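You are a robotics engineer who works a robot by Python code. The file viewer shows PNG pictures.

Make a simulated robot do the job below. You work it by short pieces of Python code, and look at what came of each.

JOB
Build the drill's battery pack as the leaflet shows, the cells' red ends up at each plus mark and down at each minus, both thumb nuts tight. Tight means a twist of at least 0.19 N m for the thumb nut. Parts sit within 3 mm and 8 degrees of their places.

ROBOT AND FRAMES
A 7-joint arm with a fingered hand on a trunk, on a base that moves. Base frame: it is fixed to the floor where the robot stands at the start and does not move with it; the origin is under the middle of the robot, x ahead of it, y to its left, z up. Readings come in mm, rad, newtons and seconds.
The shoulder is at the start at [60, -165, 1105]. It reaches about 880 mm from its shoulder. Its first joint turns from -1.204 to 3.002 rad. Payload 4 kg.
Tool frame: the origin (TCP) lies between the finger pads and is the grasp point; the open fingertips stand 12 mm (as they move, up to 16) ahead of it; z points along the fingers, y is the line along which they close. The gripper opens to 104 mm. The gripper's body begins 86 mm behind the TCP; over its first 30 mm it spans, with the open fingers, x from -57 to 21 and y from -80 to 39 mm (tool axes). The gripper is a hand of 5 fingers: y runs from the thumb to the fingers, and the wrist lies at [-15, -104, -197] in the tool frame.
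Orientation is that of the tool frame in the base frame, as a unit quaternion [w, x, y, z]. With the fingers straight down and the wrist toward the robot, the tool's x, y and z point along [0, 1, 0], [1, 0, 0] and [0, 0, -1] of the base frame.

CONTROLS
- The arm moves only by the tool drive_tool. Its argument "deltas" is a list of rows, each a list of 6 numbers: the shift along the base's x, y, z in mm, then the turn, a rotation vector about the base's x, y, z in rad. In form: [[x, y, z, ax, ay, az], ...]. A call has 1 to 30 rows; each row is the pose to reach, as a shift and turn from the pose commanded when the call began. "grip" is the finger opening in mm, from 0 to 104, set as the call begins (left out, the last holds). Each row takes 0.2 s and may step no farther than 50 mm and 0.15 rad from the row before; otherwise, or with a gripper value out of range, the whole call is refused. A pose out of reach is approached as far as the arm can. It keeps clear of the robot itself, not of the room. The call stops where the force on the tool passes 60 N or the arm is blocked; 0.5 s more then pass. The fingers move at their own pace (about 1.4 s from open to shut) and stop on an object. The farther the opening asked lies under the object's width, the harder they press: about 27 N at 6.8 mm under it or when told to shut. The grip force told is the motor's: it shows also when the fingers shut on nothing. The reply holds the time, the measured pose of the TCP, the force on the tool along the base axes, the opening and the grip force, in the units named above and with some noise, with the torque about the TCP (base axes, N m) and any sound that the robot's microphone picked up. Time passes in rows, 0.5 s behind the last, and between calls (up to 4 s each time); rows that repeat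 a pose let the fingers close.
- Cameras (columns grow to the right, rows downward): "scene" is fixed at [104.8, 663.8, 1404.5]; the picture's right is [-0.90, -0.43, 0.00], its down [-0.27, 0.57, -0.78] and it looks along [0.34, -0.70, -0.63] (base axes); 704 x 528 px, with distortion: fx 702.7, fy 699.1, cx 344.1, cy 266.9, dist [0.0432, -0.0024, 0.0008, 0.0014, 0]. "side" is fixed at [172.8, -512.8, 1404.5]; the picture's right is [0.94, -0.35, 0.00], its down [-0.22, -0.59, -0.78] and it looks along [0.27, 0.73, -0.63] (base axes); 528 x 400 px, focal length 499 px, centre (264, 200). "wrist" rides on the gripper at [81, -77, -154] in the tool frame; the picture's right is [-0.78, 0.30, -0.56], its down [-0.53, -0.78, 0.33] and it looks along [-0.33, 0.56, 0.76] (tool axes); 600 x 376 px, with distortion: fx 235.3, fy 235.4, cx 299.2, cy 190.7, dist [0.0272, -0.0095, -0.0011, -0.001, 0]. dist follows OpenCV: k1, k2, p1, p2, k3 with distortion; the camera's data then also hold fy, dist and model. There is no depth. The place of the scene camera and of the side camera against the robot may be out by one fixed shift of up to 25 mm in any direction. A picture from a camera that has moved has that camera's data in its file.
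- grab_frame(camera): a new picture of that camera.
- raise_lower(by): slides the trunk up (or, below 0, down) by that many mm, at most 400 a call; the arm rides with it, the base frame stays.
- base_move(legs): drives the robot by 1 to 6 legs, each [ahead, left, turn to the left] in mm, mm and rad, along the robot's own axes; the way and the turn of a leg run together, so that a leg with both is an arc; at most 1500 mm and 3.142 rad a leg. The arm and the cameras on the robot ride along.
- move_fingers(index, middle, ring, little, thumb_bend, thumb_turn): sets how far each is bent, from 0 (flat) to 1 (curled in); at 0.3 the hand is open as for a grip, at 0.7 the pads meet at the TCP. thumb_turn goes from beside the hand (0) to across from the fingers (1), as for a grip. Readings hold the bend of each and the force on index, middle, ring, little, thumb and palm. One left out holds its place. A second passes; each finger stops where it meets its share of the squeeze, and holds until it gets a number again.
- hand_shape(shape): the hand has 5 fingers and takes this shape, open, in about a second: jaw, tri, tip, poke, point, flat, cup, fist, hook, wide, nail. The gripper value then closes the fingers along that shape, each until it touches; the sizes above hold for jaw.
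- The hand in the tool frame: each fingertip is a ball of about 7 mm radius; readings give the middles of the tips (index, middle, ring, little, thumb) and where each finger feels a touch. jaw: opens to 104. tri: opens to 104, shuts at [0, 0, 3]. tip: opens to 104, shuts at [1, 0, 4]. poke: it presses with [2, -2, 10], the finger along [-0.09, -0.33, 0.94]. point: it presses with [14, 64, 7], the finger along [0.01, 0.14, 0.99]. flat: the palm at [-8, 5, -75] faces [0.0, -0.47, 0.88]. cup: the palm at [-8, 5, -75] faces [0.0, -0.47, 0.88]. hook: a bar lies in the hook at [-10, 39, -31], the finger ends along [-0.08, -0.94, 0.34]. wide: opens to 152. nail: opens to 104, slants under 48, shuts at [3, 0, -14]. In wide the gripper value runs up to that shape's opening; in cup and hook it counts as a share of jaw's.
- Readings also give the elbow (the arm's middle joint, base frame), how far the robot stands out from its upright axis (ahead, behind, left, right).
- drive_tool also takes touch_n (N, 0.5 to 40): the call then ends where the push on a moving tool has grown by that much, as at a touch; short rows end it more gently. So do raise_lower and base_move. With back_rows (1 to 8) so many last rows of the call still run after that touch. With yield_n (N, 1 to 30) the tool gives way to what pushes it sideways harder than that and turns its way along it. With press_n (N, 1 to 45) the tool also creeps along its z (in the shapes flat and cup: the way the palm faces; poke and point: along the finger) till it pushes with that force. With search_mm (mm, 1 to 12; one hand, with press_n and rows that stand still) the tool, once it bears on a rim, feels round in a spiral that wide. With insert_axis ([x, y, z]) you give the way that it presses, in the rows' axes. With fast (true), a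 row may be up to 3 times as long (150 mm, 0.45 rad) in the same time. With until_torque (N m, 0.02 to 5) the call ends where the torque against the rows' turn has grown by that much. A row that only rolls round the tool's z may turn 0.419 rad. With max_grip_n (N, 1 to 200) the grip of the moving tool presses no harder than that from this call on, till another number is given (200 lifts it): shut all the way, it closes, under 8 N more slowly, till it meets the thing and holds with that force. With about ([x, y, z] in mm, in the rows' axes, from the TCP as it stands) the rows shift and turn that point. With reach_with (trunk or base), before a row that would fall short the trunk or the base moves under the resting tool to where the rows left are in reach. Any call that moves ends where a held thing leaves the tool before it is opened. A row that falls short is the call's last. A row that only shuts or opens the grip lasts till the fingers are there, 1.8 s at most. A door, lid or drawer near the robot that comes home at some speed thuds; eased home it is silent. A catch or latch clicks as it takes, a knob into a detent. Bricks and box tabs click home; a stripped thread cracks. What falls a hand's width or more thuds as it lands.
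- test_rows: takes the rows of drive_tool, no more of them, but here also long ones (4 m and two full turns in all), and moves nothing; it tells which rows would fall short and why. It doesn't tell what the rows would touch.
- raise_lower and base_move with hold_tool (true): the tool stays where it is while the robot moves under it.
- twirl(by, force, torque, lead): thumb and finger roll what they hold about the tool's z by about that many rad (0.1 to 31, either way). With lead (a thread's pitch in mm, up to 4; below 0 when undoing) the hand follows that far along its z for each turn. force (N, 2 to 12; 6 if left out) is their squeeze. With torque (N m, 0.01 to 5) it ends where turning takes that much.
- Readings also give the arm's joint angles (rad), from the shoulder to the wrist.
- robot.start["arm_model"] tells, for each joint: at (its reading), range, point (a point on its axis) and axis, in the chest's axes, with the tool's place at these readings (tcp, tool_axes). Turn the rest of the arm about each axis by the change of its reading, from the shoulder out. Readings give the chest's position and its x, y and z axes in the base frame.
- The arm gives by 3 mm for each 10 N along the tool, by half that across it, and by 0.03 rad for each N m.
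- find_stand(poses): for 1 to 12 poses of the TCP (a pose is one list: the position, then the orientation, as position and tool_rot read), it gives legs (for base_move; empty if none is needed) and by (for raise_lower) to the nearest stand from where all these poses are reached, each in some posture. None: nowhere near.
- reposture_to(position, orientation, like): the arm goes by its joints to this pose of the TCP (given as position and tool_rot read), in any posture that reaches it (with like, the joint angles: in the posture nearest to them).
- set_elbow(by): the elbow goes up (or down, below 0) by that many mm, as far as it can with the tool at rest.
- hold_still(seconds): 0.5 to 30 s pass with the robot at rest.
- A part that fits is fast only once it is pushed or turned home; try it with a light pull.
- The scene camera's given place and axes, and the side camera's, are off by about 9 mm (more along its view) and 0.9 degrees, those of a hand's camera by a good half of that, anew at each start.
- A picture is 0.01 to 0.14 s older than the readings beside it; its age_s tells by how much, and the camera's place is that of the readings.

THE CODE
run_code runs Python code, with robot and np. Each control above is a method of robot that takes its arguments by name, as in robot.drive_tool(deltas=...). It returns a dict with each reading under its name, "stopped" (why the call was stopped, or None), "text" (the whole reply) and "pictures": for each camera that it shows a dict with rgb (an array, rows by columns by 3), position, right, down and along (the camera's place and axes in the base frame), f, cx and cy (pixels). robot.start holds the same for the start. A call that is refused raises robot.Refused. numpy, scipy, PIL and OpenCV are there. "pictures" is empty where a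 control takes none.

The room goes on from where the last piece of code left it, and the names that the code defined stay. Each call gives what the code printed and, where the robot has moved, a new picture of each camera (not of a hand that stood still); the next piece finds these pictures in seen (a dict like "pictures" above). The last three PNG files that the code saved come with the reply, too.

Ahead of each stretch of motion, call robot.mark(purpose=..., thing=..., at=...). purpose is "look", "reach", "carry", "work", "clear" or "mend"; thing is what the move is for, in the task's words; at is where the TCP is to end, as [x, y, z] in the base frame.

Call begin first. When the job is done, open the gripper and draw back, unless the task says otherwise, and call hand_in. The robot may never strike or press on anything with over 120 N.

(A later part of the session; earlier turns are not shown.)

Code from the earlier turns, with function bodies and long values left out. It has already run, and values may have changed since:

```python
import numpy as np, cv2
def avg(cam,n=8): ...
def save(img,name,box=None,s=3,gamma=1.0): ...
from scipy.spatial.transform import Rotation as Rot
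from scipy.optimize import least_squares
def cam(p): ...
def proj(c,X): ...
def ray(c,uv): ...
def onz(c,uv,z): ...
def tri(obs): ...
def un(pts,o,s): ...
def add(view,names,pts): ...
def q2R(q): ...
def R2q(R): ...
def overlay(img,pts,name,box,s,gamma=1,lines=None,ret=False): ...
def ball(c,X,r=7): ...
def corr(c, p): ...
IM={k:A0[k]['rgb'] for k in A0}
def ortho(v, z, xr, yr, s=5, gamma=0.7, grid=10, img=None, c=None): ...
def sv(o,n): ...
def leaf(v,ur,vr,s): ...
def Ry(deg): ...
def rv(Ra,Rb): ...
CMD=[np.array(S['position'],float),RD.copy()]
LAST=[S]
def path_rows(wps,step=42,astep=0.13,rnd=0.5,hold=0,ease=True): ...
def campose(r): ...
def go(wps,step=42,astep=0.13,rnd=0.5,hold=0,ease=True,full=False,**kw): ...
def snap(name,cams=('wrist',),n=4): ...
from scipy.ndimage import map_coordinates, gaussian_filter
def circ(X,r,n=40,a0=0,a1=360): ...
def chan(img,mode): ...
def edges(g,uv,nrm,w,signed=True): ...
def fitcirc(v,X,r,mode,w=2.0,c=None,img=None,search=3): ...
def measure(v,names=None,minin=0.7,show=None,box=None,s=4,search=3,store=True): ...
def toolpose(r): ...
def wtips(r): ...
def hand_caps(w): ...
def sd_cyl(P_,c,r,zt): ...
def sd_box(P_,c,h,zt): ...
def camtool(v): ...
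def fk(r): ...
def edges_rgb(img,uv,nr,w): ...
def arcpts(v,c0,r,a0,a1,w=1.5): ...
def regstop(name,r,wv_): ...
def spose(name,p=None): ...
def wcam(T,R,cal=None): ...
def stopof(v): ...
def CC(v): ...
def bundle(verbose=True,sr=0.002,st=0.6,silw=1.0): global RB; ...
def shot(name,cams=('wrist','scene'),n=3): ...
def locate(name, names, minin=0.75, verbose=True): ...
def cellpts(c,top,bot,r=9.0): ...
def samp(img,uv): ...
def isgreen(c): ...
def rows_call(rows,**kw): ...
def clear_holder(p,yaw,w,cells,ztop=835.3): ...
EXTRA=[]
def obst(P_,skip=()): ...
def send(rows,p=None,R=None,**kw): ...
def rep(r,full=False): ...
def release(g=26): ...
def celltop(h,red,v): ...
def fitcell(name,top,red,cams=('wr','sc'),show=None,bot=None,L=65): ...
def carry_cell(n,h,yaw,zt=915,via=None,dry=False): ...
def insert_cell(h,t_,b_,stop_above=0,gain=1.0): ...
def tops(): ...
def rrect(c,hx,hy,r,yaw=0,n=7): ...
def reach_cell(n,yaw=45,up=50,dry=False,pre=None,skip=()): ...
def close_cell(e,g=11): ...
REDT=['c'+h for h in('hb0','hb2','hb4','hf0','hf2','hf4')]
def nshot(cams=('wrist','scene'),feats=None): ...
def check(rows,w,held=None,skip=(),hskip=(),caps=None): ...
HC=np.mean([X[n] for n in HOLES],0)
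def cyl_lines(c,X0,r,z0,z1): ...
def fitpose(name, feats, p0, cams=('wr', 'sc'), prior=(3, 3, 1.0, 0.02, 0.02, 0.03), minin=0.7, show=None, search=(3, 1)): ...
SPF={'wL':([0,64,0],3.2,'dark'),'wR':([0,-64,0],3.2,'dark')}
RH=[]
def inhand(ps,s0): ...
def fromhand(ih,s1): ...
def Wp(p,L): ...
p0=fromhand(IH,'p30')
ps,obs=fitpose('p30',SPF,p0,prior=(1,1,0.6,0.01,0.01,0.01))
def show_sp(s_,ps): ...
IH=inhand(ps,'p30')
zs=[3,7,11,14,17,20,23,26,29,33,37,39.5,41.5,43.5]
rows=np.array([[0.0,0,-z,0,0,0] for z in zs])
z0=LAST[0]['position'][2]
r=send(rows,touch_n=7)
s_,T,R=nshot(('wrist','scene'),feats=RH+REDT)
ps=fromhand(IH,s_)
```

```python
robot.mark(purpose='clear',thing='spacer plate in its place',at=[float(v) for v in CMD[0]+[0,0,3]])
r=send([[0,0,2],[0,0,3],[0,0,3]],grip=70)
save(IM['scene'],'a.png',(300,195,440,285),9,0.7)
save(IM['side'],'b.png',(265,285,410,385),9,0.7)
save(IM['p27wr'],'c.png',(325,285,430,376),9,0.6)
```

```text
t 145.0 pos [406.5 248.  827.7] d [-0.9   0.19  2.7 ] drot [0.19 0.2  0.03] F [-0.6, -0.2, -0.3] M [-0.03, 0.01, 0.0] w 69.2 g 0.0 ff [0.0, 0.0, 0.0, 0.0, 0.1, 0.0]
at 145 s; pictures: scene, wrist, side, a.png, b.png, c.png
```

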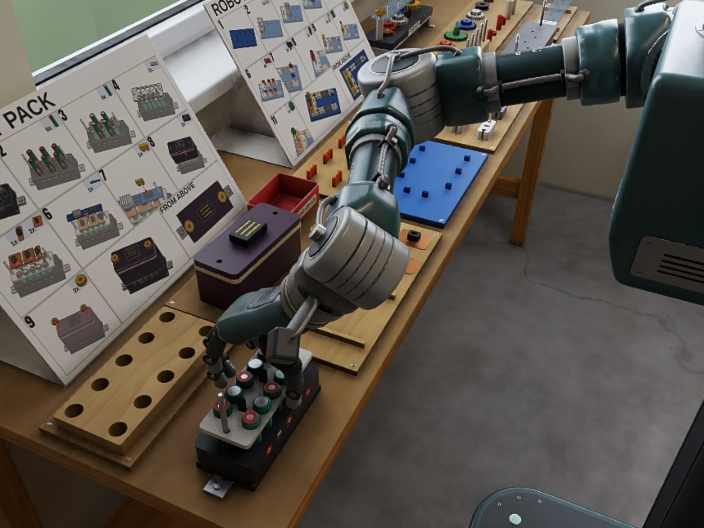

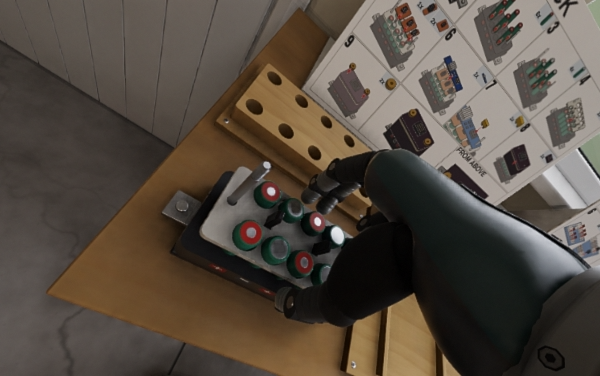

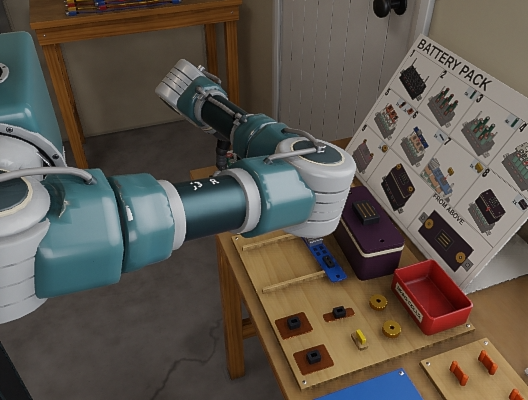

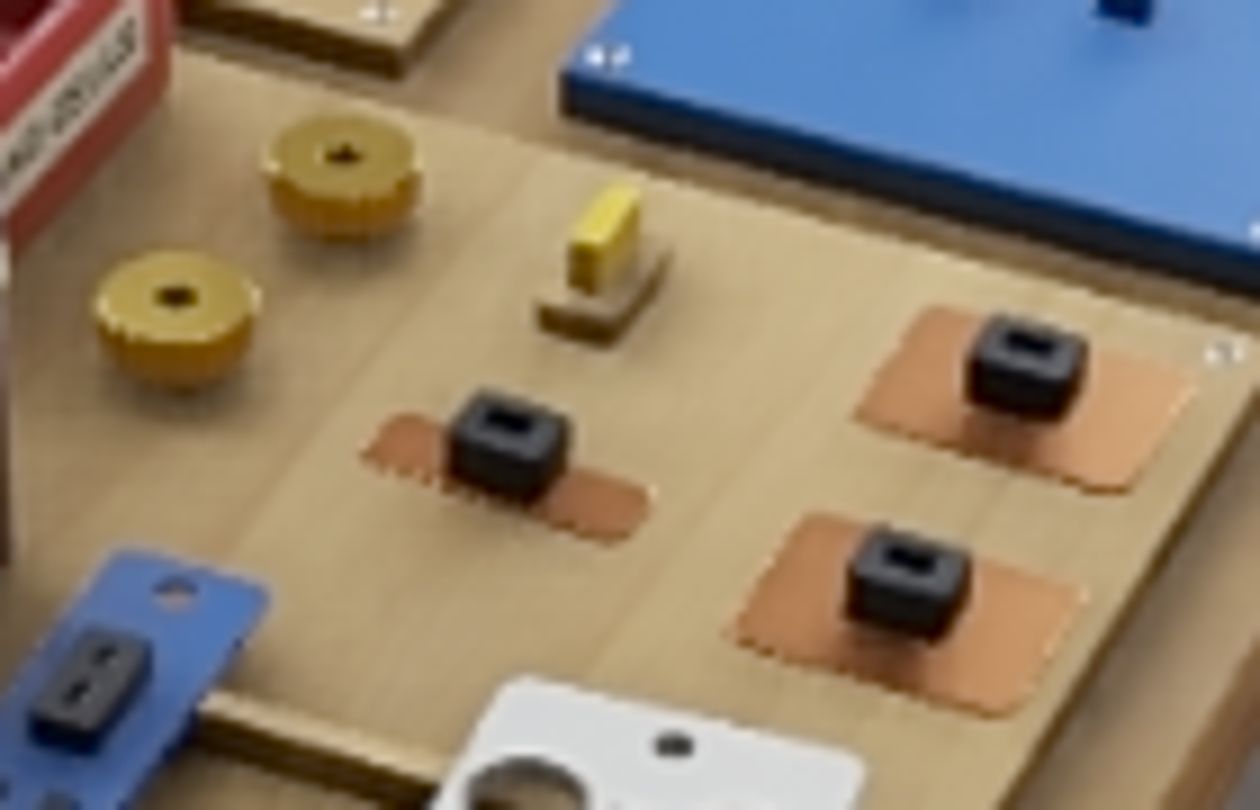

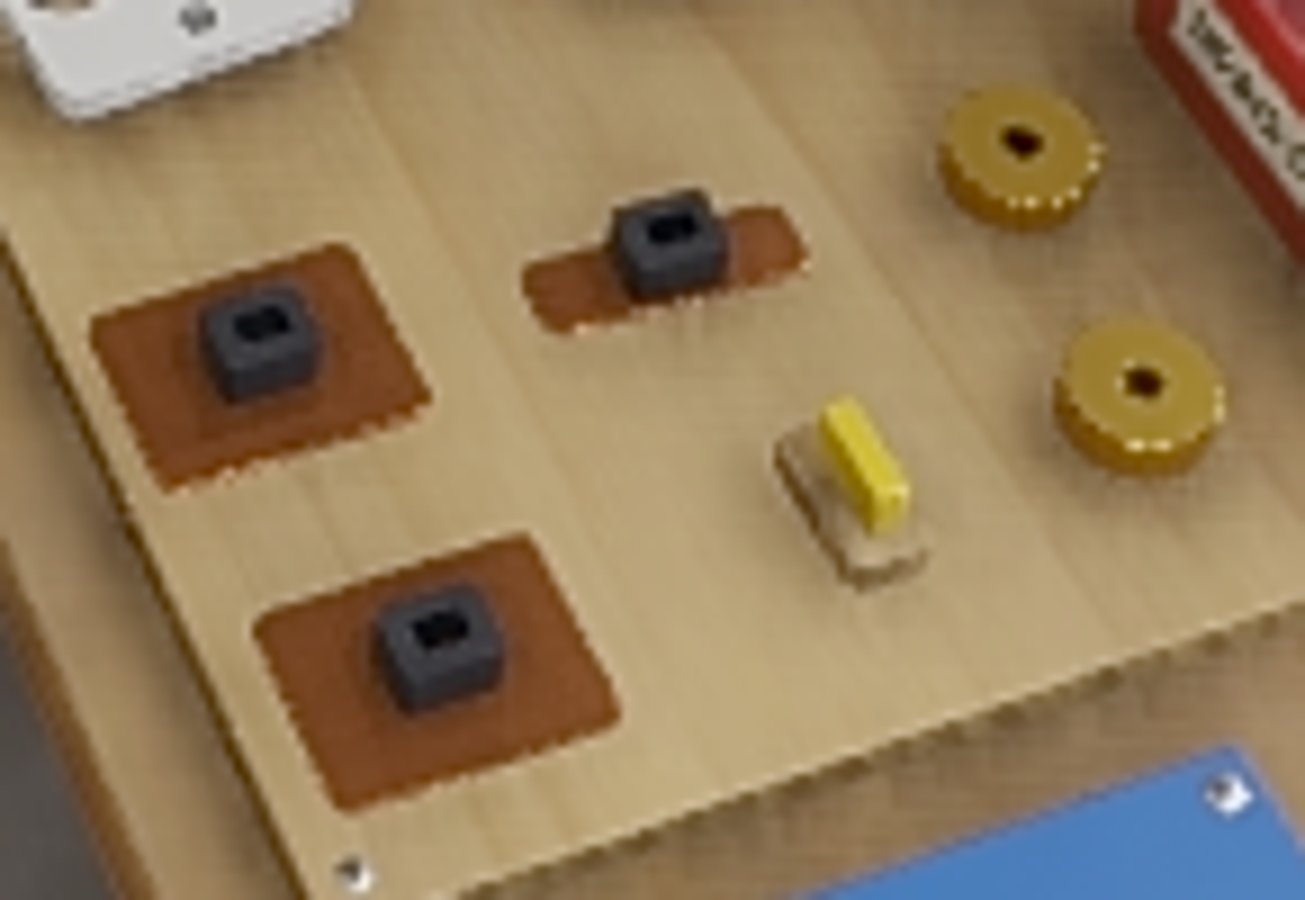

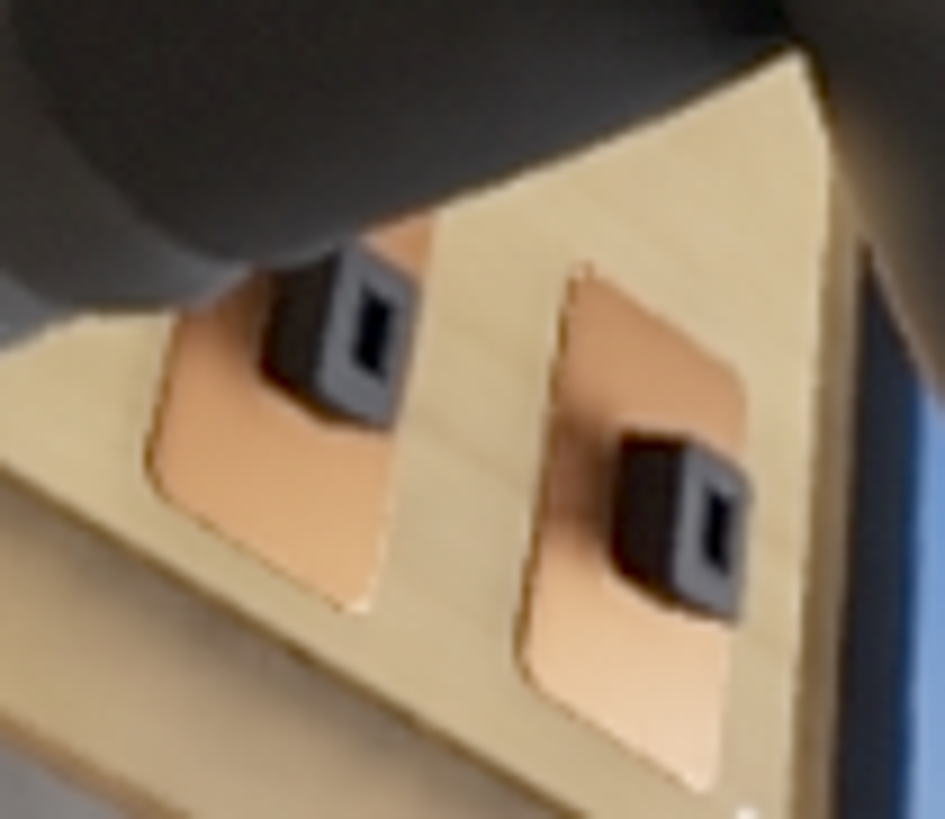

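```python
def tri2(a,b,c=None):
    o=[(CC('scene'),un([a],(300,195),9)[0]),(CC('side'),un([b],(265,285),9)[0])]
    if c: o.append((CC('p27wr'),un([c],(325,285),9)[0]))
    P_=tri(o); return P_,[(proj(cc,P_)[0]-u).round(1) for cc,u in o]
print(tri2((909,556),(262,323),(374,333)),tri2((1027,344),(441,629),(716,529)),tri2((509,420),(672,227)))
print('fuse top',tri2((604,217),(865,447)),'nuts',tri2((176,296),(1021,143)),tri2((343,154),(1143,382)))
def seg(a,b,n=8,m=0.15): a=np.array(a,float);b=np.array(b,float); return np.linspace(a+(b-a)*m,b-(b-a)*m,n)
def rect_segs(hx,hy,z,n=(8,8),m=0.15,c=(0,0)):
    x0,y0=c
    return [seg([x0+hx,y0-hy,z],[x0+hx,y0+hy,z],n[1],m),seg([x0-hx,y0-hy,z],[x0-hx,y0+hy,z],n[1],m),seg([x0-hx,y0+hy,z],[x0+hx,y0+hy,z],n[0],m),seg([x0-hx,y0-hy,z],[x0+hx,y0-hy,z],n[0],m)]
def fitedges(model,x0,sig,views,ws=(2.0,1.3,1.0),smin=6,mask=None,show=None,hw=30,sc=9,sg=0.25,cen=None,quiet=False):
    # model(x,cam)-> list of 3D polylines
    x=np.array(x0,float); x0=x.copy(); sig=np.array(sig,float); free=sig>0; cs={v:CC(v) for v in views}
    for w in ws:
        obs={}
        for v,c in cs.items():
            L=[proj(c,p) for p in model(x,c)]; nr=[]
            for u in L:
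                tg=np.gradient(u,axis=0); m_=np.c_[tg[:,1],-tg[:,0]]; nr.append(m_/np.linalg.norm(m_,axis=1)[:,None])
            uv=np.vstack(L); nr=np.vstack(nr); H,W_=IM[v].shape[:2]
            ins=(uv[:,0]>4)&(uv[:,0]<W_-5)&(uv[:,1]>4)&(uv[:,1]<H-5); off=np.zeros(len(uv)); st=off.copy()
            if ins.any(): off[ins],st[ins]=edges_rgb(IM[v],uv[ins],nr[ins],w)
            e=uv+off[:,None]*nr; ok=st>smin
            if mask: ok&=mask(v,e,nr)
            obs[v]=(e,nr,ok)
        def res(y):
            xx=x.copy(); xx[free]=y; r=[(y-x0[free])/sig[free]]
            for v,c in cs.items():
                e,nr,ok=obs[v]; q=((proj(c,np.vstack(model(xx,c)))-e)*nr).sum(1)[ok]/sg; r.append(np.sign(q)*np.sqrt(np.log1p(q*q)))
            return np.concatenate(r)
        s=least_squares(res,x[free],x_scale=sig[free]); x[free]=s.x
    if not quiet: print('fit',x.round(2),'n',{v:int(o[2].sum()) for v,o in obs.items()},'med',np.median(np.abs(s.fun[free.sum():])).round(2))
    if show is not None:
        tl=[]
        for v,c in cs.items():
            L=[proj(c,p) for p in model(x,c)]; m_=(np.vstack(L).mean(0) if cen is None else proj(c,cen)[0]).astype(int)
            t=overlay(IM[v],obs[v][0][obs[v][2]],None,(m_[0]-hw,m_[1]-hw,m_[0]+hw,m_[1]+hw),sc,0.6,L,ret=True); tl.append(cv2.copyMakeBorder(t,0,2*hw*sc-t.shape[0],0,2*hw*sc-t.shape[1],0))
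        if isinstance(show,str): sv(np.hstack(tl),show)
        else: show.append(np.hstack(tl))
    return x
def pose6(x): return np.r_[x[:3],np.radians(x[3:6])]
def box_segs(p,c,hx,hy,z0,z1,n=5,cen=(0,0),m=0.2):
    cl=(c['t']-p[:3])@Rot.from_rotvec(p[3:]).as_matrix()-[cen[0],cen[1],0]; sx,sy=np.sign(cl[:2])
    top=rect_segs(hx,hy,z1,(n,n),m,cen); bot=rect_segs(hx,hy,z0,(n,n),m,cen)
    return top,[bot[0 if sx>0 else 1],bot[2 if sy>0 else 3]],(sx,sy)
def strap(x,c):
    p=pose6(x); hx,hy,ax,ay,h,bx,by=x[6:13]
    top,bot,(sx,sy)=box_segs(p,c,ax,ay,0,h)
    L=rect_segs(hx,hy,0,(16,10 if hy>12 else 4),0.12 if hy>12 else 0.2)+top+bot+rect_segs(bx,by,h,(4,2),0.25)
    return [Wp(p,l) for l in L]
tl=[]; STR=[]
for c0,hy,vs in(((371,-85),18.5,['scene','side','p27wr']),((375.5,-148),18.5,['scene','side','p27wr']),((443,-90),7.5,['scene','side'])):
    STR.append(fitedges(strap,[*c0,769.5,0,0,0,24.5,hy,8.5,6.8,11.5,4.3,2.4],[3,3,1,0,0,3,1,1,1,1,1,.5,.5],vs,ws=(2.5,1.8,1.2,1),show=tl,hw=26,sc=9))
sv(np.vstack([cv2.copyMakeBorder(t,0,0,0,1404-t.shape[1],0) for t in tl]),'a.png')
```

```text
(array([370.01, -86.59, 781.61]), [array([0. , 0.1]), array([-0.,  0.]), array([ 0.1, -0.1])]) (array([ 373.75, -149.91,  781.33]), [array([ 0.1, -0. ]), array([ 0., -0.]), array([-0.1, -0.2])]) (array([442.93, -92.35, 781.54]), [array([-0., -0.]), array([-0.,  0.])])
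fuse top (array([ 449.68, -146.09,  786.63]), [array([-0., -0.]), array([-0.,  0.])]) nuts (array([506.93, -98.01, 783.08]), [array([0.1, 0. ]), array([ 0.1, -0. ])]) (array([ 500.1 , -148.57,  783.16]), [array([0., 0.]), array([ 0., -0.])])
fit [369.92 -86.42 770.01   0.     0.    -0.09  24.68  19.18   8.55   6.68  11.25   4.32   2.84] n {'scene': 88, 'side': 91, 'p27wr': 71} med 0.56
fit [ 373.7  -149.79  770.15    0.      0.     -0.26   24.67   19.19    8.61    6.54   11.12    4.32    2.71] n {'scene': 90, 'side': 94, 'p27wr': 86} med 0.58
fit [442.98 -92.   769.98   0.     0.    -2.68  24.81   8.08   8.53   6.75  11.07   4.32   2.64] n {'scene': 77, 'side': 74} med 0.6
at 145 s; pictures: a.png
```

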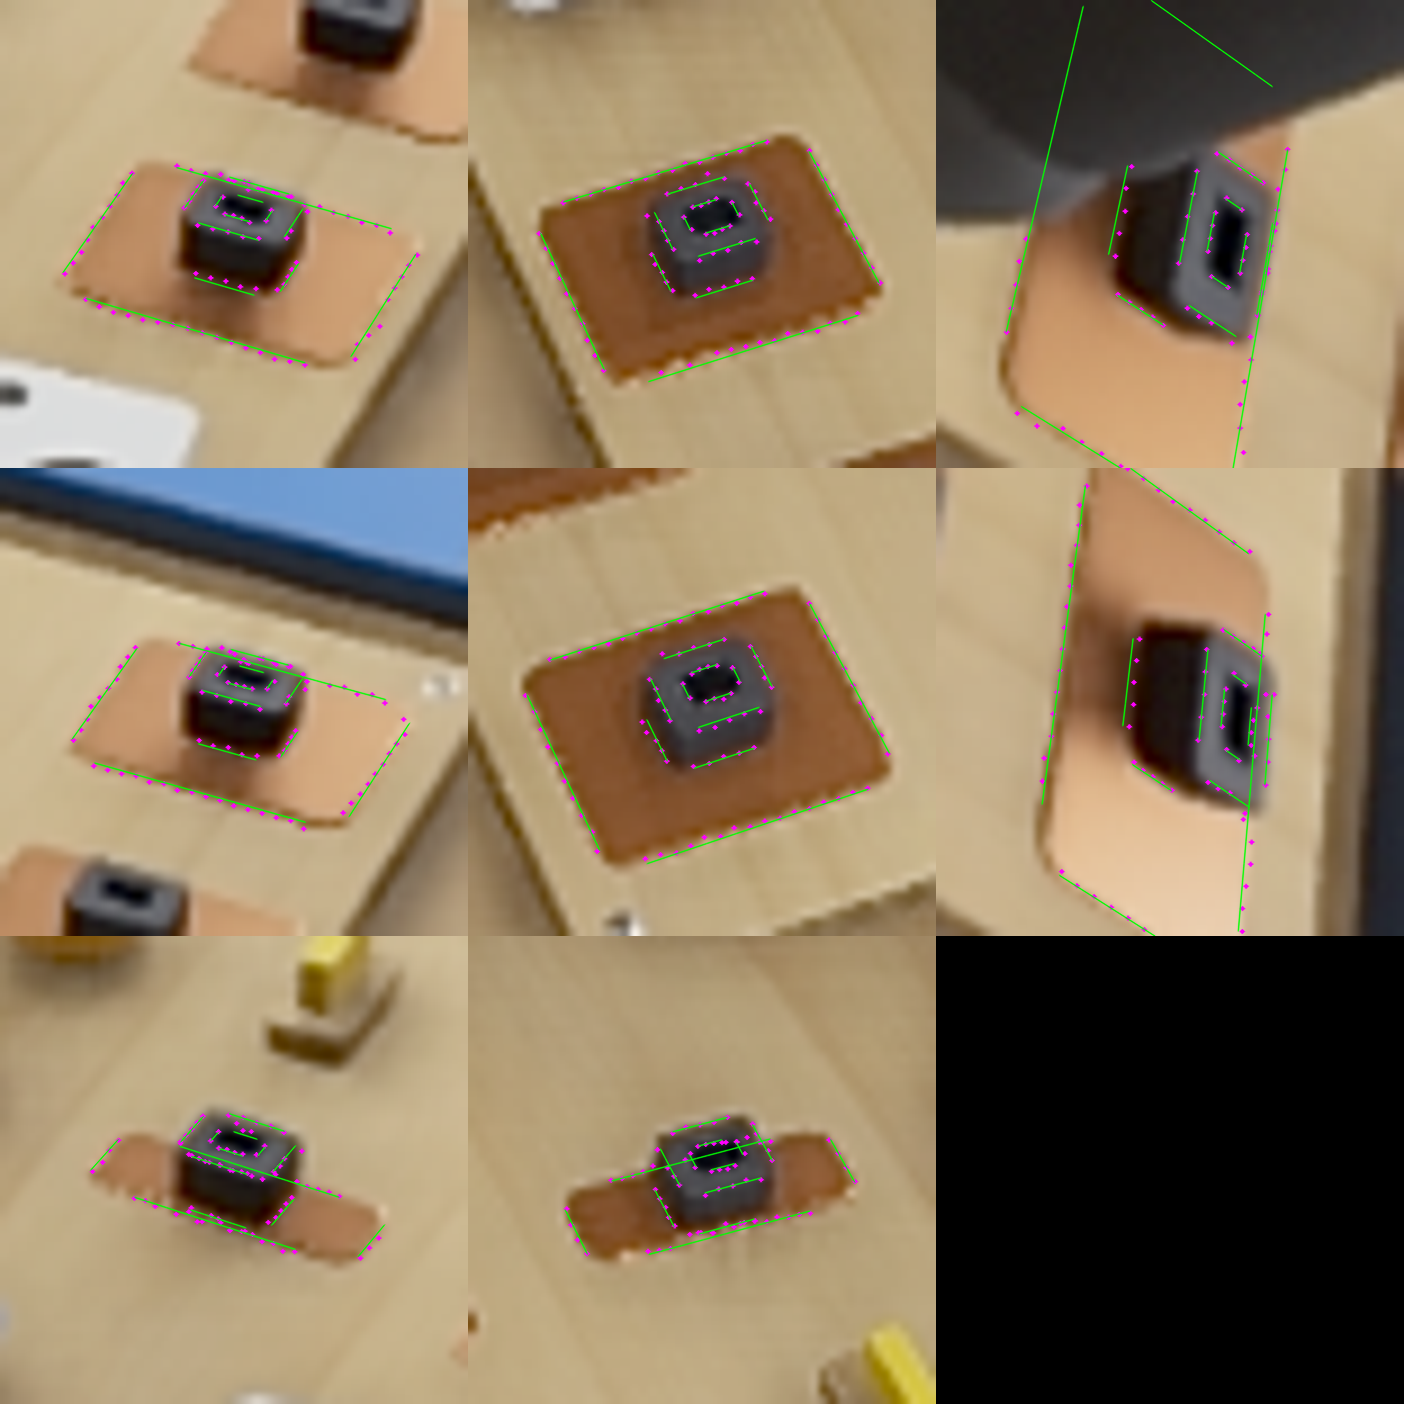

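```python
def spacer_sd(P_): return sd_box(P_,HC[:2],np.array([29.3,72]),825.4)
EXTRA.append(('spacer',spacer_sd))
p=CMD[0].copy()
rows,_,_=path_rows([(p+[0,0,45],CMD[1],18),([p[0],p[1]-3,900],Ry(0),22)])
robot.mark(purpose='clear',thing='spacer plate in its place',at=[float(p[0]),float(p[1]-3),900.0])
check(rows,70); r=send(rows)
tg=np.r_[STR[0][:2],781.0]
robot.mark(purpose='reach',thing='first wide copper strap',at=[float(v) for v in tg])
r=robot.hand_shape(shape='tip'); rep(r)
p=CMD[0].copy(); b=np.array([2.2,-1.0,0])
rows,_,_=path_rows([([p[0]-8,150,905],Ry(0),40),(tg+b+[0,25,60],Ry(0),45),(tg+b+[0,0,32],Ry(0),22),(tg+b+[0,0,14],Ry(0),12)])
print(robot.test_rows(deltas=rows.round(4).tolist())['text']); cl=check(rows,60)
```

```text
rows 5 clear [('spacer', 2.7, 0.4), ('post-11', 5.0, 0.0), ('hf2', 6.1, 0.0), ('hb2', 9.0, 1.2), ('sR', 11.8, 0.6)]
t 146.4 pos [405.3 245.2 901.6] d [-2.1   0.39  1.6 ] drot [-0.08  0.08 -0.16] F [-0.1, -0.4, 0.0] M [-0.01, -0.02, -0.02] w 71.1 g 0.0 ff [0.1, 0.0, 0.1, 0.0, 0.0, 0.0] 
t 147.3 pos [405.4 244.8 901.9] d [-2.   -0.01  1.9 ] drot [-0.08  0.08 -0.16] F [-0.6, -0.3, 0.5] M [0.0, 0.0, -0.03] w 97.4 g 0.0 ff [0.1, 0.0, 0.1, 0.1, 0.1, 0.1] 
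would fall short: row 9, 10 (row 9: joint 4 at its end (1 is at the shoulder); short by 27.0 mm and 0.0 rad; another posture of the arm reaches the last pose; with reach_with the robot looks for a place from which the rows are in reach)
fingertips at the last pose, as now bent (base frame): [[429.0, -87.0, 794.0], [367.0, -96.0, 840.0], [364.0, -112.0, 852.0], [363.0, -123.0, 858.0], [312.0, -87.0, 795.0]]
rows 12 clear [('table', 15.0, 12.0), ('sR', 28.1, 2.2), ('hf2', 54.0, 0.0), ('post-11', 54.6, 0.0), ('hf3', 54.8, 0.4)]
at 147 s; pictures: scene, wrist, side
```

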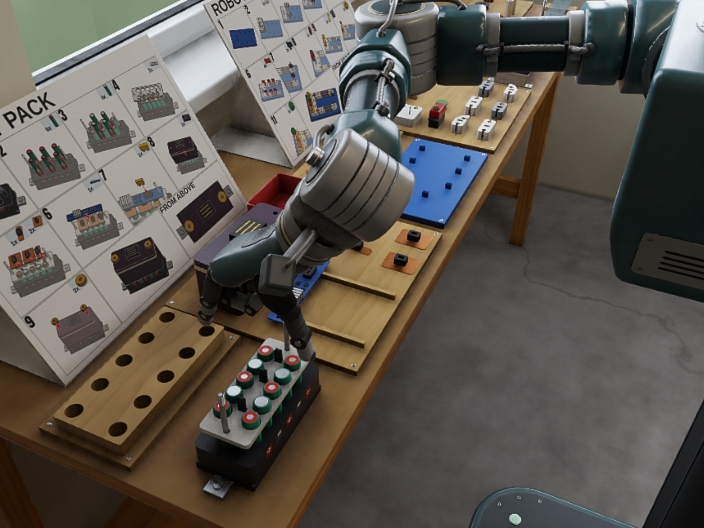

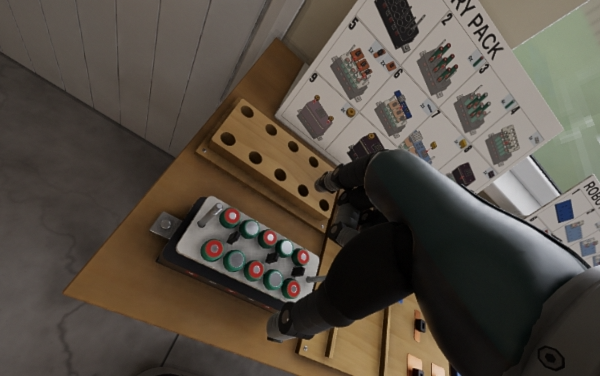

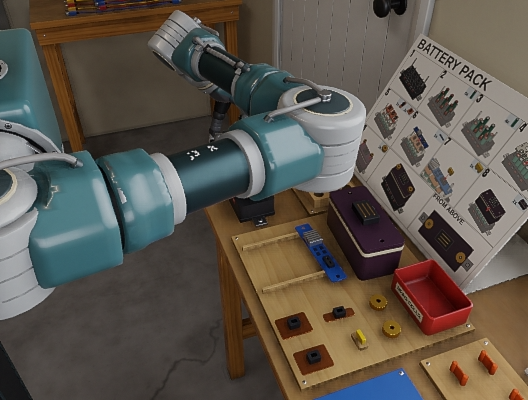

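```python
def Rl(yaw,lean=0): # lean about the pinch axis, hand's top toward the tool's +x
    return Ry(yaw)@Rot.from_euler('y',-lean,degrees=True).as_matrix()
print(Rl(0,25)@[0,0,-1])
def PQ(p,R): return [float(v) for v in p]+[float(v) for v in R2q(R)]
poses=[PQ([370,-86,781],Ry(0)),PQ([374,-150,781],Ry(0)),PQ([374,-150,840],Ry(0)),PQ([380,-60,870],Ry(0)),PQ([443,-92,781],Rl(0,25)),PQ([450,-146,785],Ry(0)),PQ([500,-148,782],Ry(0)),PQ([404,283,847],Ry(0)),PQ([404,206,847],Rl(0,25)),PQ([404,250,975],Ry(0)),PQ([404,314,885],Ry(30)),PQ([548,33,848],Ry(0))]
print(robot.find_stand(poses=poses))
```

```text
[0.   0.42 0.91]
{'stopped': None, 'text': 'legs: []\nby: 100.0', 'legs': [], 'by': 100.0, 'pictures': {}}
at 147 s; pictures: scene, wrist, side
```

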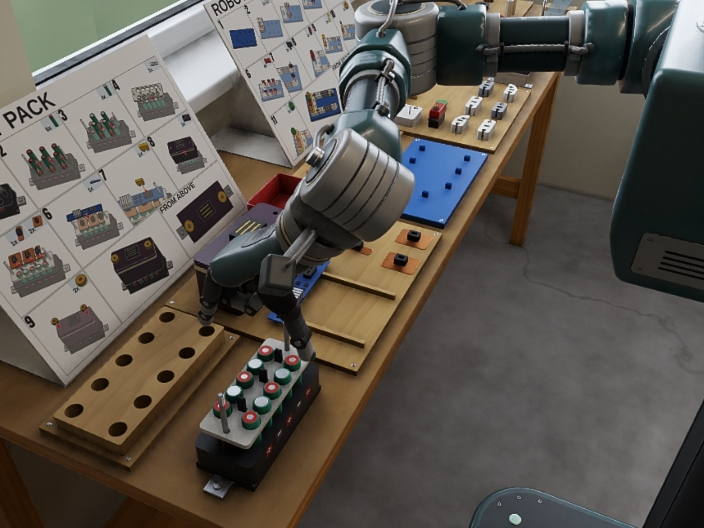

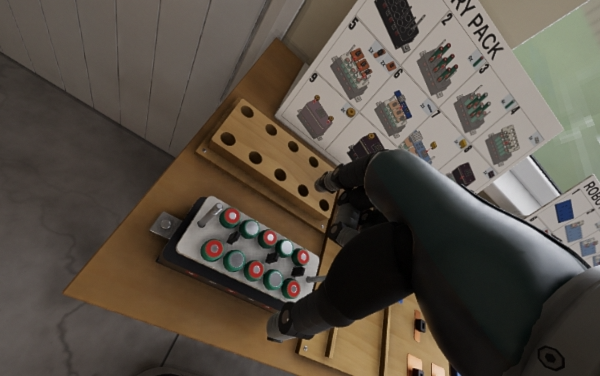

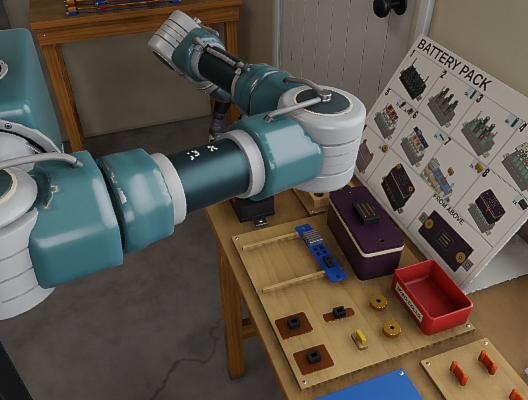

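```python
s_,T,R=nshot(('wrist','scene'),feats=RH+REDT); VSP=s_
r=robot.raise_lower(by=100,hold_tool=True); rep(r); print(r['chest position'],r['joint angles'])
if np.abs(np.array(r['position'])-CMD[0]).max()>4: CMD[0]=np.array(r['position'])+[1.5,0,-1]
p=CMD[0].copy()
rows,_,_=path_rows([([p[0]-8,150,903],Ry(0),40),(tg+b+[0,25,60],Ry(0),45),(tg+b+[0,0,34],Ry(0),22),(tg+b+[0,0,18],Ry(0),12)])
tx=robot.test_rows(deltas=rows.round(4).tolist())['text']; print(tx); cl=check(rows,60)
if tx.startswith('every') and cl>2:
    r=send(rows,grip=27); print(r['fingertips'],r['joint angles'],r['elbow'],r['chest position'])
    s_,T,R=nshot(('wrist','scene','side'),feats=['nut1','nut2','covL','covR'])
```

```text
p33 n 15 rms 0.05 true [405.02 245.8  901.81] true-cmd [-2.39  0.99  1.81] [-0.06  0.21 -0.19] true-read [-0.38  1.   -0.09]
t 149.5 pos [405.7 246.2 900.7] d [-1.7   1.39  0.7 ] drot [-0.08  0.08 -0.16] F [0.7, 0.1, -0.3] M [0.04, -0.02, 0.0] w 104.0 g 0.1 ff [0.0, 0.0, 0.1, 0.1, 0.0, 0.1] 
[2.8, -0.3, 1216.3] [1.351, -0.204, -1.756, 1.651, 0.733, -1.667, 1.897]
every row is in reach
fingertips at the last pose, as now bent (base frame): [[429.0, -87.0, 798.0], [367.0, -96.0, 847.0], [364.0, -112.0, 856.0], [363.0, -123.0, 862.0], [311.0, -87.0, 798.0]]
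rows 12 clear [('table', 19.0, 12.0), ('sR', 27.4, 2.2), ('hf2', 54.0, 0.0), ('post-11', 54.6, 0.0), ('hf3', 54.6, 0.6)]
t 152.9 pos [372.6 -87.9 801.5] d [ 0.48 -0.48  2.5 ] drot [ 0.    0.16 -0.16] F [-0.3, 0.2, -1.0] M [0.0, 0.0, 0.0] w 27.2 g 0.1 ff [0.0, 0.1, 0.1, 0.1, 0.0, 0.0] 
[[-0.5, 20.0, 3.8], [-8.9, -3.6, -46.9], [-24.9, -7.1, -55.7], [-35.6, -7.7, -61.9], [0.2, -22.3, 3.3]] [1.161, 0.813, -2.016, 2.302, 0.178, -1.388, 1.841] [282.5, -396.4, 1112.6] [2.5, -3.2, 1216.1]
p34 n 2 rms 0.03 true [370.76 -86.39 800.73] true-cmd [-1.36  1.03  1.73] [ 0.03  0.19 -0.11] true-read [-1.84  1.51 -0.77]
at 153 s; pictures: scene, wrist, side
```

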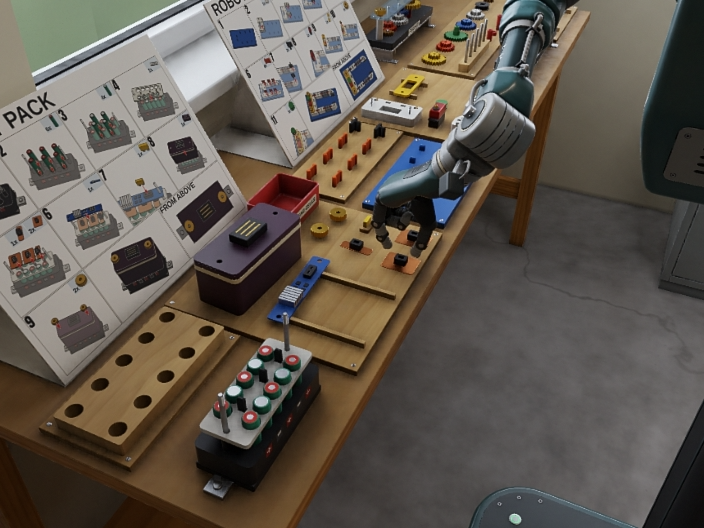

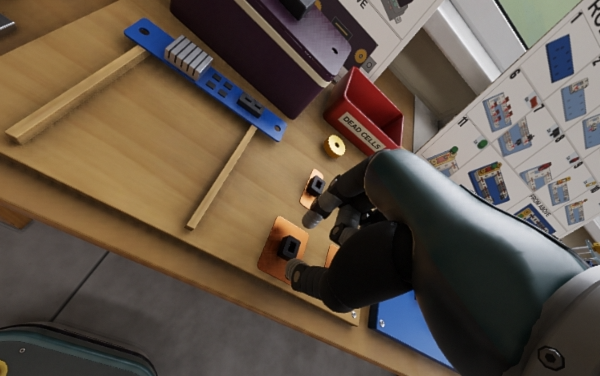

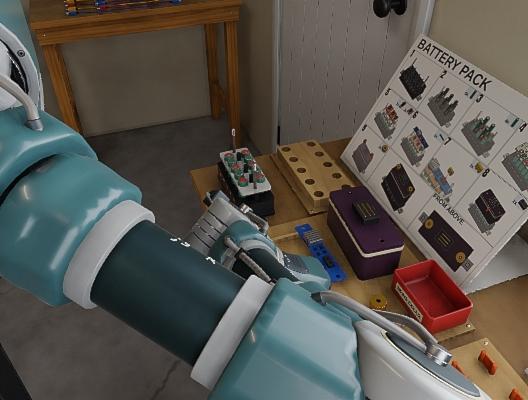

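```python
def notdark(v,e,nr):
    a=samp(IM[v],e+1.5*nr); b_=samp(IM[v],e-1.5*nr); return np.ones(len(e),bool)
x=fitedges(strap,STR[0],[2,2,0.3,0,0,2,.3,.3,.3,.3,.3,.3,.3],[s_+'wr'],show='a.png',hw=45,sc=9)
print((np.r_[x[:2],781.3]-T)@R, x[:3]-STR[0][:3])
```

```text
fit [369.88 -86.32 770.09   0.     0.     0.06  25.31  19.01   8.55   6.57  11.39   4.43   2.88] n {'p34wr': 88} med 0.47
[ 0.06 -0.81 19.43] [-0.04  0.1   0.08]
at 153 s; pictures: a.png
```

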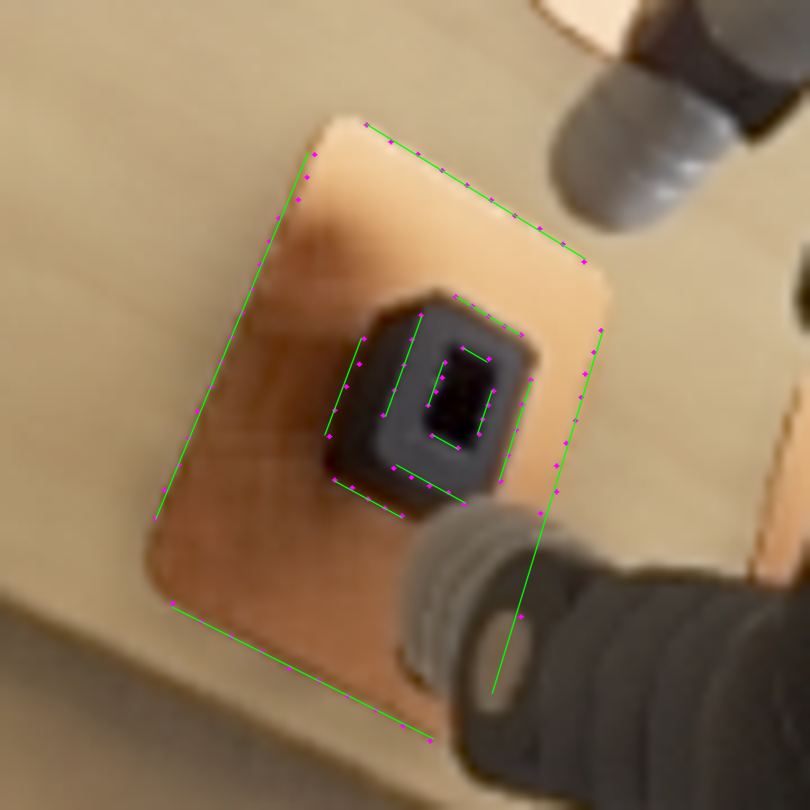

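```python
rows,_,_=path_rows([(CMD[0]+[-0.2,-0.2,-19.8],Ry(0),10)]); r=send(rows)
r=send([[0]*6],grip=0,max_grip_n=10); print(r['fingertips'][0],r['fingertips'][4])
def hand_mask(v,e,nr): return np.ones(len(e),bool)
s_,T,R=nshot(('wrist','scene'),feats=['nut1','nut2','covL','covR'])
x=fitedges(strap,np.r_[STR[0][:6],25,19,8.55,6.6,11.3,4.4,2.8],[2,2,0.5,1,1,2,0,0,0,0,0,0,0],[s_+'wr',s_+'sc'],show='a.png',hw=40,sc=8)
IH=inhand(pose6(x),s_); print(IH[0])
```

```text
t 154.0 pos [370.8 -87.6 782.6] d [-1.12  0.02  3.4 ] drot [ 0.16  0.   -0.08] F [0.5, -0.5, 4.2] M [0.0, -0.09, -0.03] w 27.5 g 0.0 ff [3.6, 0.0, 0.1, 0.0, 0.3, 0.0] 
    touch: [[2.8, 22.2, 11.9], -, -, -, [2.6, -25.3, 11.6]]
t 154.7 pos [371.7 -85.5 782.9] d [-0.22  2.12  3.7 ] drot [ 0.08 -0.24  0.  ] F [2.5, -1.2, 6.4] M [0.03, -0.12, 0.0] w 15.7 g 0.0 ff [5.9, 0.0, 0.0, 0.0, 0.3, 0.0] 
    mean force: [0.92, -0.55, 5.37]
    touch: [[3.3, 18.6, 13.2], -, -, -, -]
[-0.8, 14.4, 5.1] [-0.2, -18.7, 2.8]
p35 n 2 rms 0.11 true [371.79 -86.03 782.88] true-cmd [-0.13  1.59  3.68] [ 0.2  -0.22 -0.09] true-read [ 0.09 -0.53 -0.02]
fit [369.9  -86.43 769.91  -0.53  -0.28   0.6   25.    19.     8.55   6.6   11.3    4.4    2.8 ] n {'p35wr': 72, 'p35sc': 84} med 0.78
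[-0.46 -1.94 12.96]
at 155 s; pictures: scene, wrist, side, a.png
```

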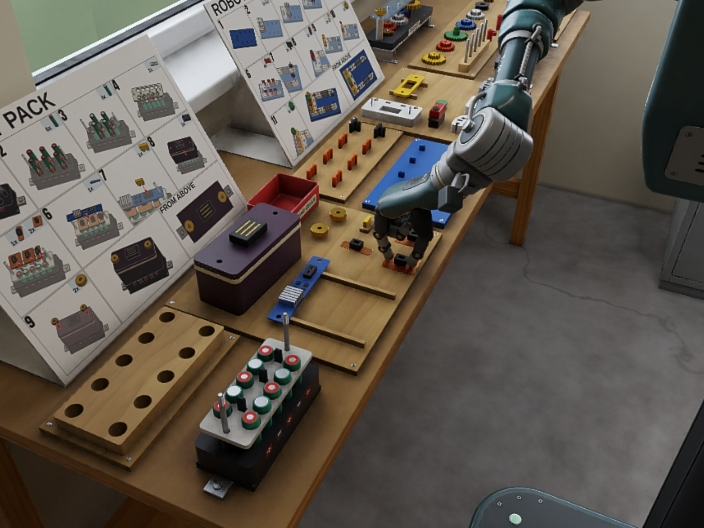

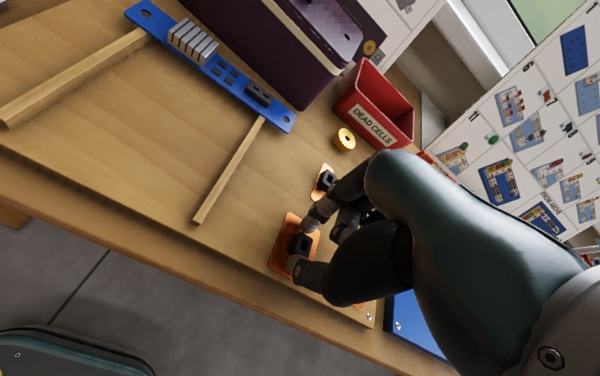

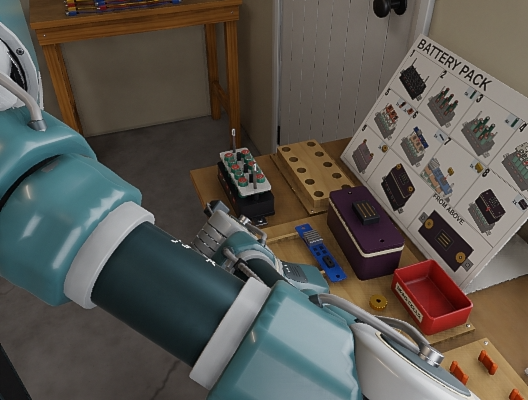

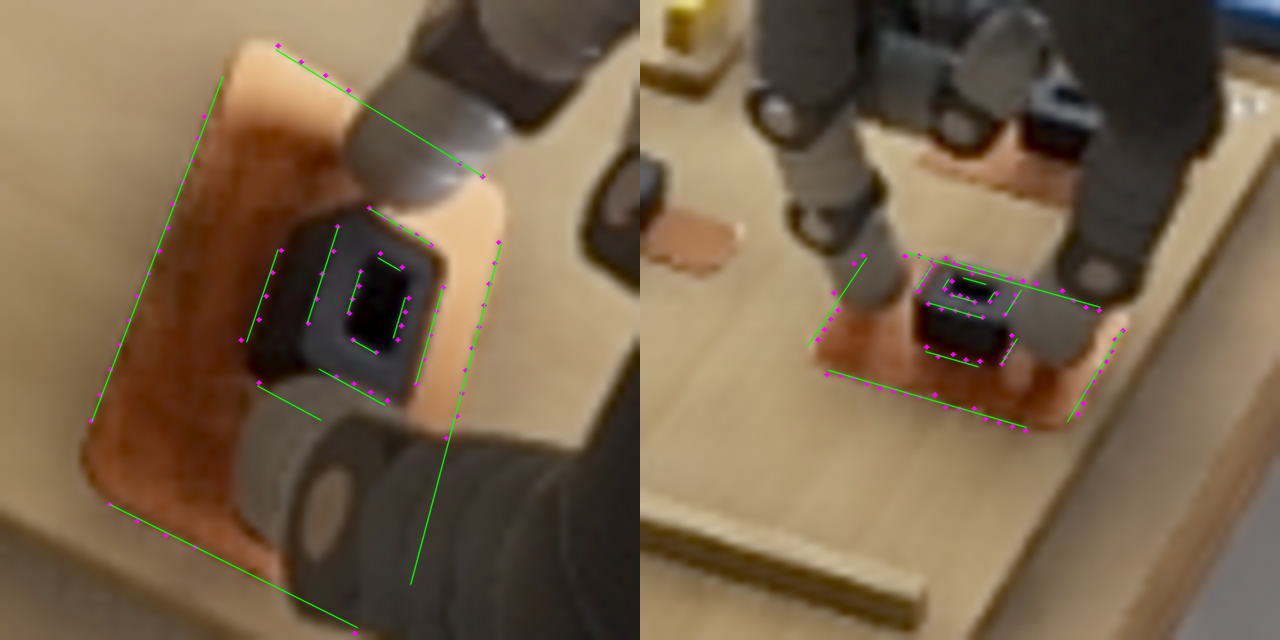

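```python
r=send([[-0.8,-0.3,3.0]]*4,grip=0,max_grip_n=10); print(r['fingertips'][0],r['fingertips'][4])
SD=[25,19,8.55,6.6,11.3,4.4,2.8]
s_,T,R=nshot(('wrist','scene'),feats=['nut1','nut2','covL','covR'])
x=fitedges(strap,np.r_[STR[0][:6],SD],[2,2,0.5,1,1,2,0,0,0,0,0,0,0],[s_+'wr',s_+'sc'],show='a.png',hw=40,sc=8)
IH=inhand(pose6(x),s_); print(IH[0])
```

```text
t 156.0 pos [369.3 -88.5 782.5] d [-1.82 -0.58  0.3 ] drot [ 0.08  0.24 -0.08] F [0.4, -0.1, 0.9] M [-0.01, 0.0, 0.02] w 11.1 g 10.0 ff [10.8, 0.0, 0.1, 0.0, 10.2, 0.0] 
    mean force: [-0.28, -0.39, 0.55]
    touch: [[1.8, 5.2, 5.1], -, -, -, [-0.1, -13.1, 3.3]]
[2.3, 9.3, 4.3] [-1.9, -17.6, 3.0]
p36 n 2 rms 0.15 true [370.21 -87.31 782.77] true-cmd [-0.91  0.61  0.57] [ 0.22  0.19 -0.15] true-read [0.91 1.19 0.27]
fit [368.71 -87.67 769.63  -0.21   2.1    2.55  25.    19.     8.55   6.6   11.3    4.4    2.8 ] n {'p36wr': 71, 'p36sc': 64} med 0.97
[-0.42 -1.45 13.15]
at 156 s; pictures: scene, wrist, side, a.png
```

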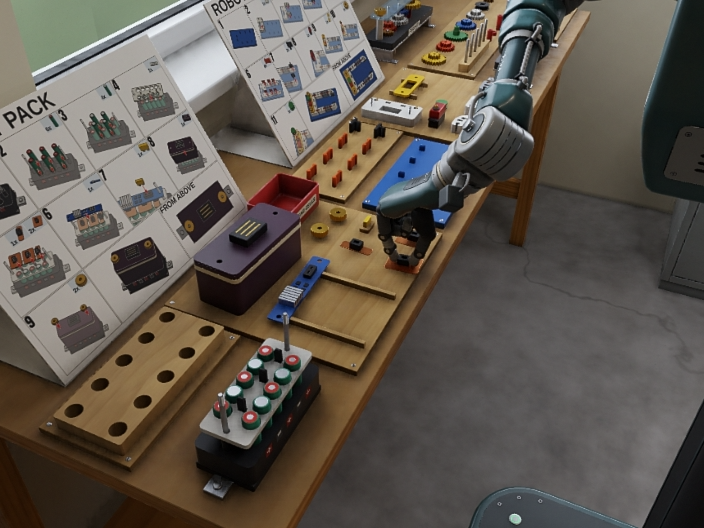

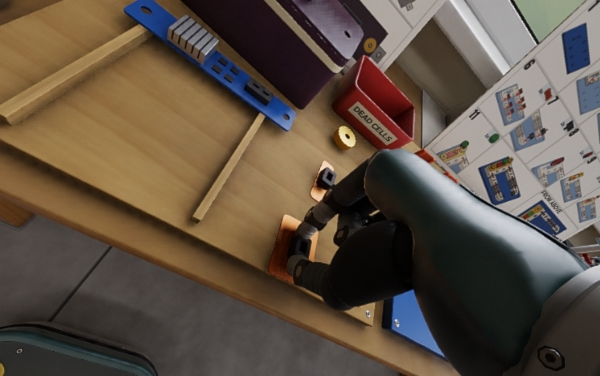

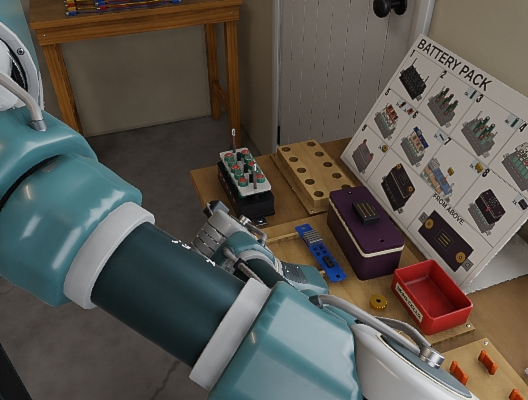

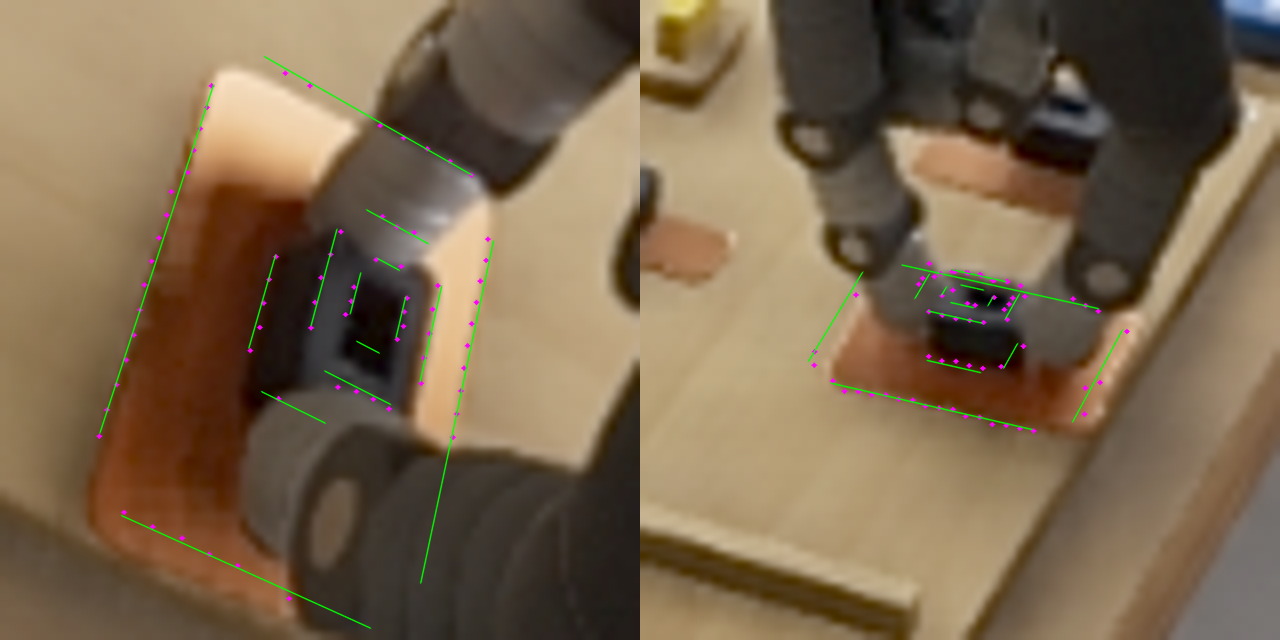

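```python
def gradmag(v,box):
    x0,y0,x1,y1=box; sub=IM[v][y0:y1,x0:x1].astype(float)
    return np.stack([gaussian_filter(sub[...,k],0.7,order=(0,1)) for k in range(3)],-1),np.stack([gaussian_filter(sub[...,k],0.7,order=(1,0)) for k in range(3)],-1)
def coarse(model,x0,ranges,views,n=2500,seed=0):
    rng=np.random.default_rng(seed); x0=np.array(x0,float); ranges=np.array(ranges,float); G={}
    for v in views:
        c=CC(v); uv=proj(c,np.vstack(model(x0,c))); H,W_=IM[v].shape[:2]
        box=(int(max(0,uv[:,0].min()-25)),int(max(0,uv[:,1].min()-25)),int(min(W_,uv[:,0].max()+25)),int(min(H,uv[:,1].max()+25))); G[v]=(c,box,*gradmag(v,box))
    def score(x):
        s=0
        for v,(c,box,gx,gy) in G.items():
            L=model(x,c); uv=proj(c,np.vstack(L)); k=0; nr=[]
            for l in L:
                t=uv[k+len(l)-1]-uv[k]; k+=len(l); t/=np.linalg.norm(t); nr+= [[t[1],-t[0]]]*len(l)
            nr=np.array(nr); i=np.clip(np.round(uv[:,1]-box[1]).astype(int),0,gx.shape[0]-1); j=np.clip(np.round(uv[:,0]-box[0]).astype(int),0,gx.shape[1]-1)
            g=np.linalg.norm(gx[i,j]*nr[:,:1]+gy[i,j]*nr[:,1:],axis=1); s+=np.sqrt(np.minimum(g,45)).mean()
        return s
    best=(score(x0),x0)
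    for it in range(n):
        f=1 if it<n*0.6 else 0.25; c_=x0 if it<n*0.6 else best[1]
        x=c_+rng.uniform(-1,1,len(x0))*ranges*f; s=score(x)
        if s>best[0]: best=(s,x)
    return best[1]
def fitstrap(s_,x0,rng=(3,3,0.5,2,2,6),hy=19,show='a.png',cams=('wr','sc'),sig=(1,1,0.5,2,2,2)):
    d=list(SD); d[1]=hy; vs=[s_+k for k in cams]
    x=coarse(strap,np.r_[x0[:6],d],np.r_[rng,np.zeros(7)],vs,n=1200)
    return fitedges(strap,x,np.r_[sig,np.zeros(7)],vs,ws=(1.5,1.1,0.9),show=show,hw=40,sc=8)
x=fitstrap(s_,[366.5,-87.5,770,0,0,2]); IH=inhand(pose6(x),s_); print(IH[0])
```

```text
fit [365.66 -87.42 770.25  -0.21  -1.12   5.14  25.    19.     8.55   6.6   11.3    4.4    2.8 ] n {'p36wr': 67, 'p36sc': 76} med 0.8
[-0.17 -4.5  12.54]
at 156 s; pictures: a.png
```

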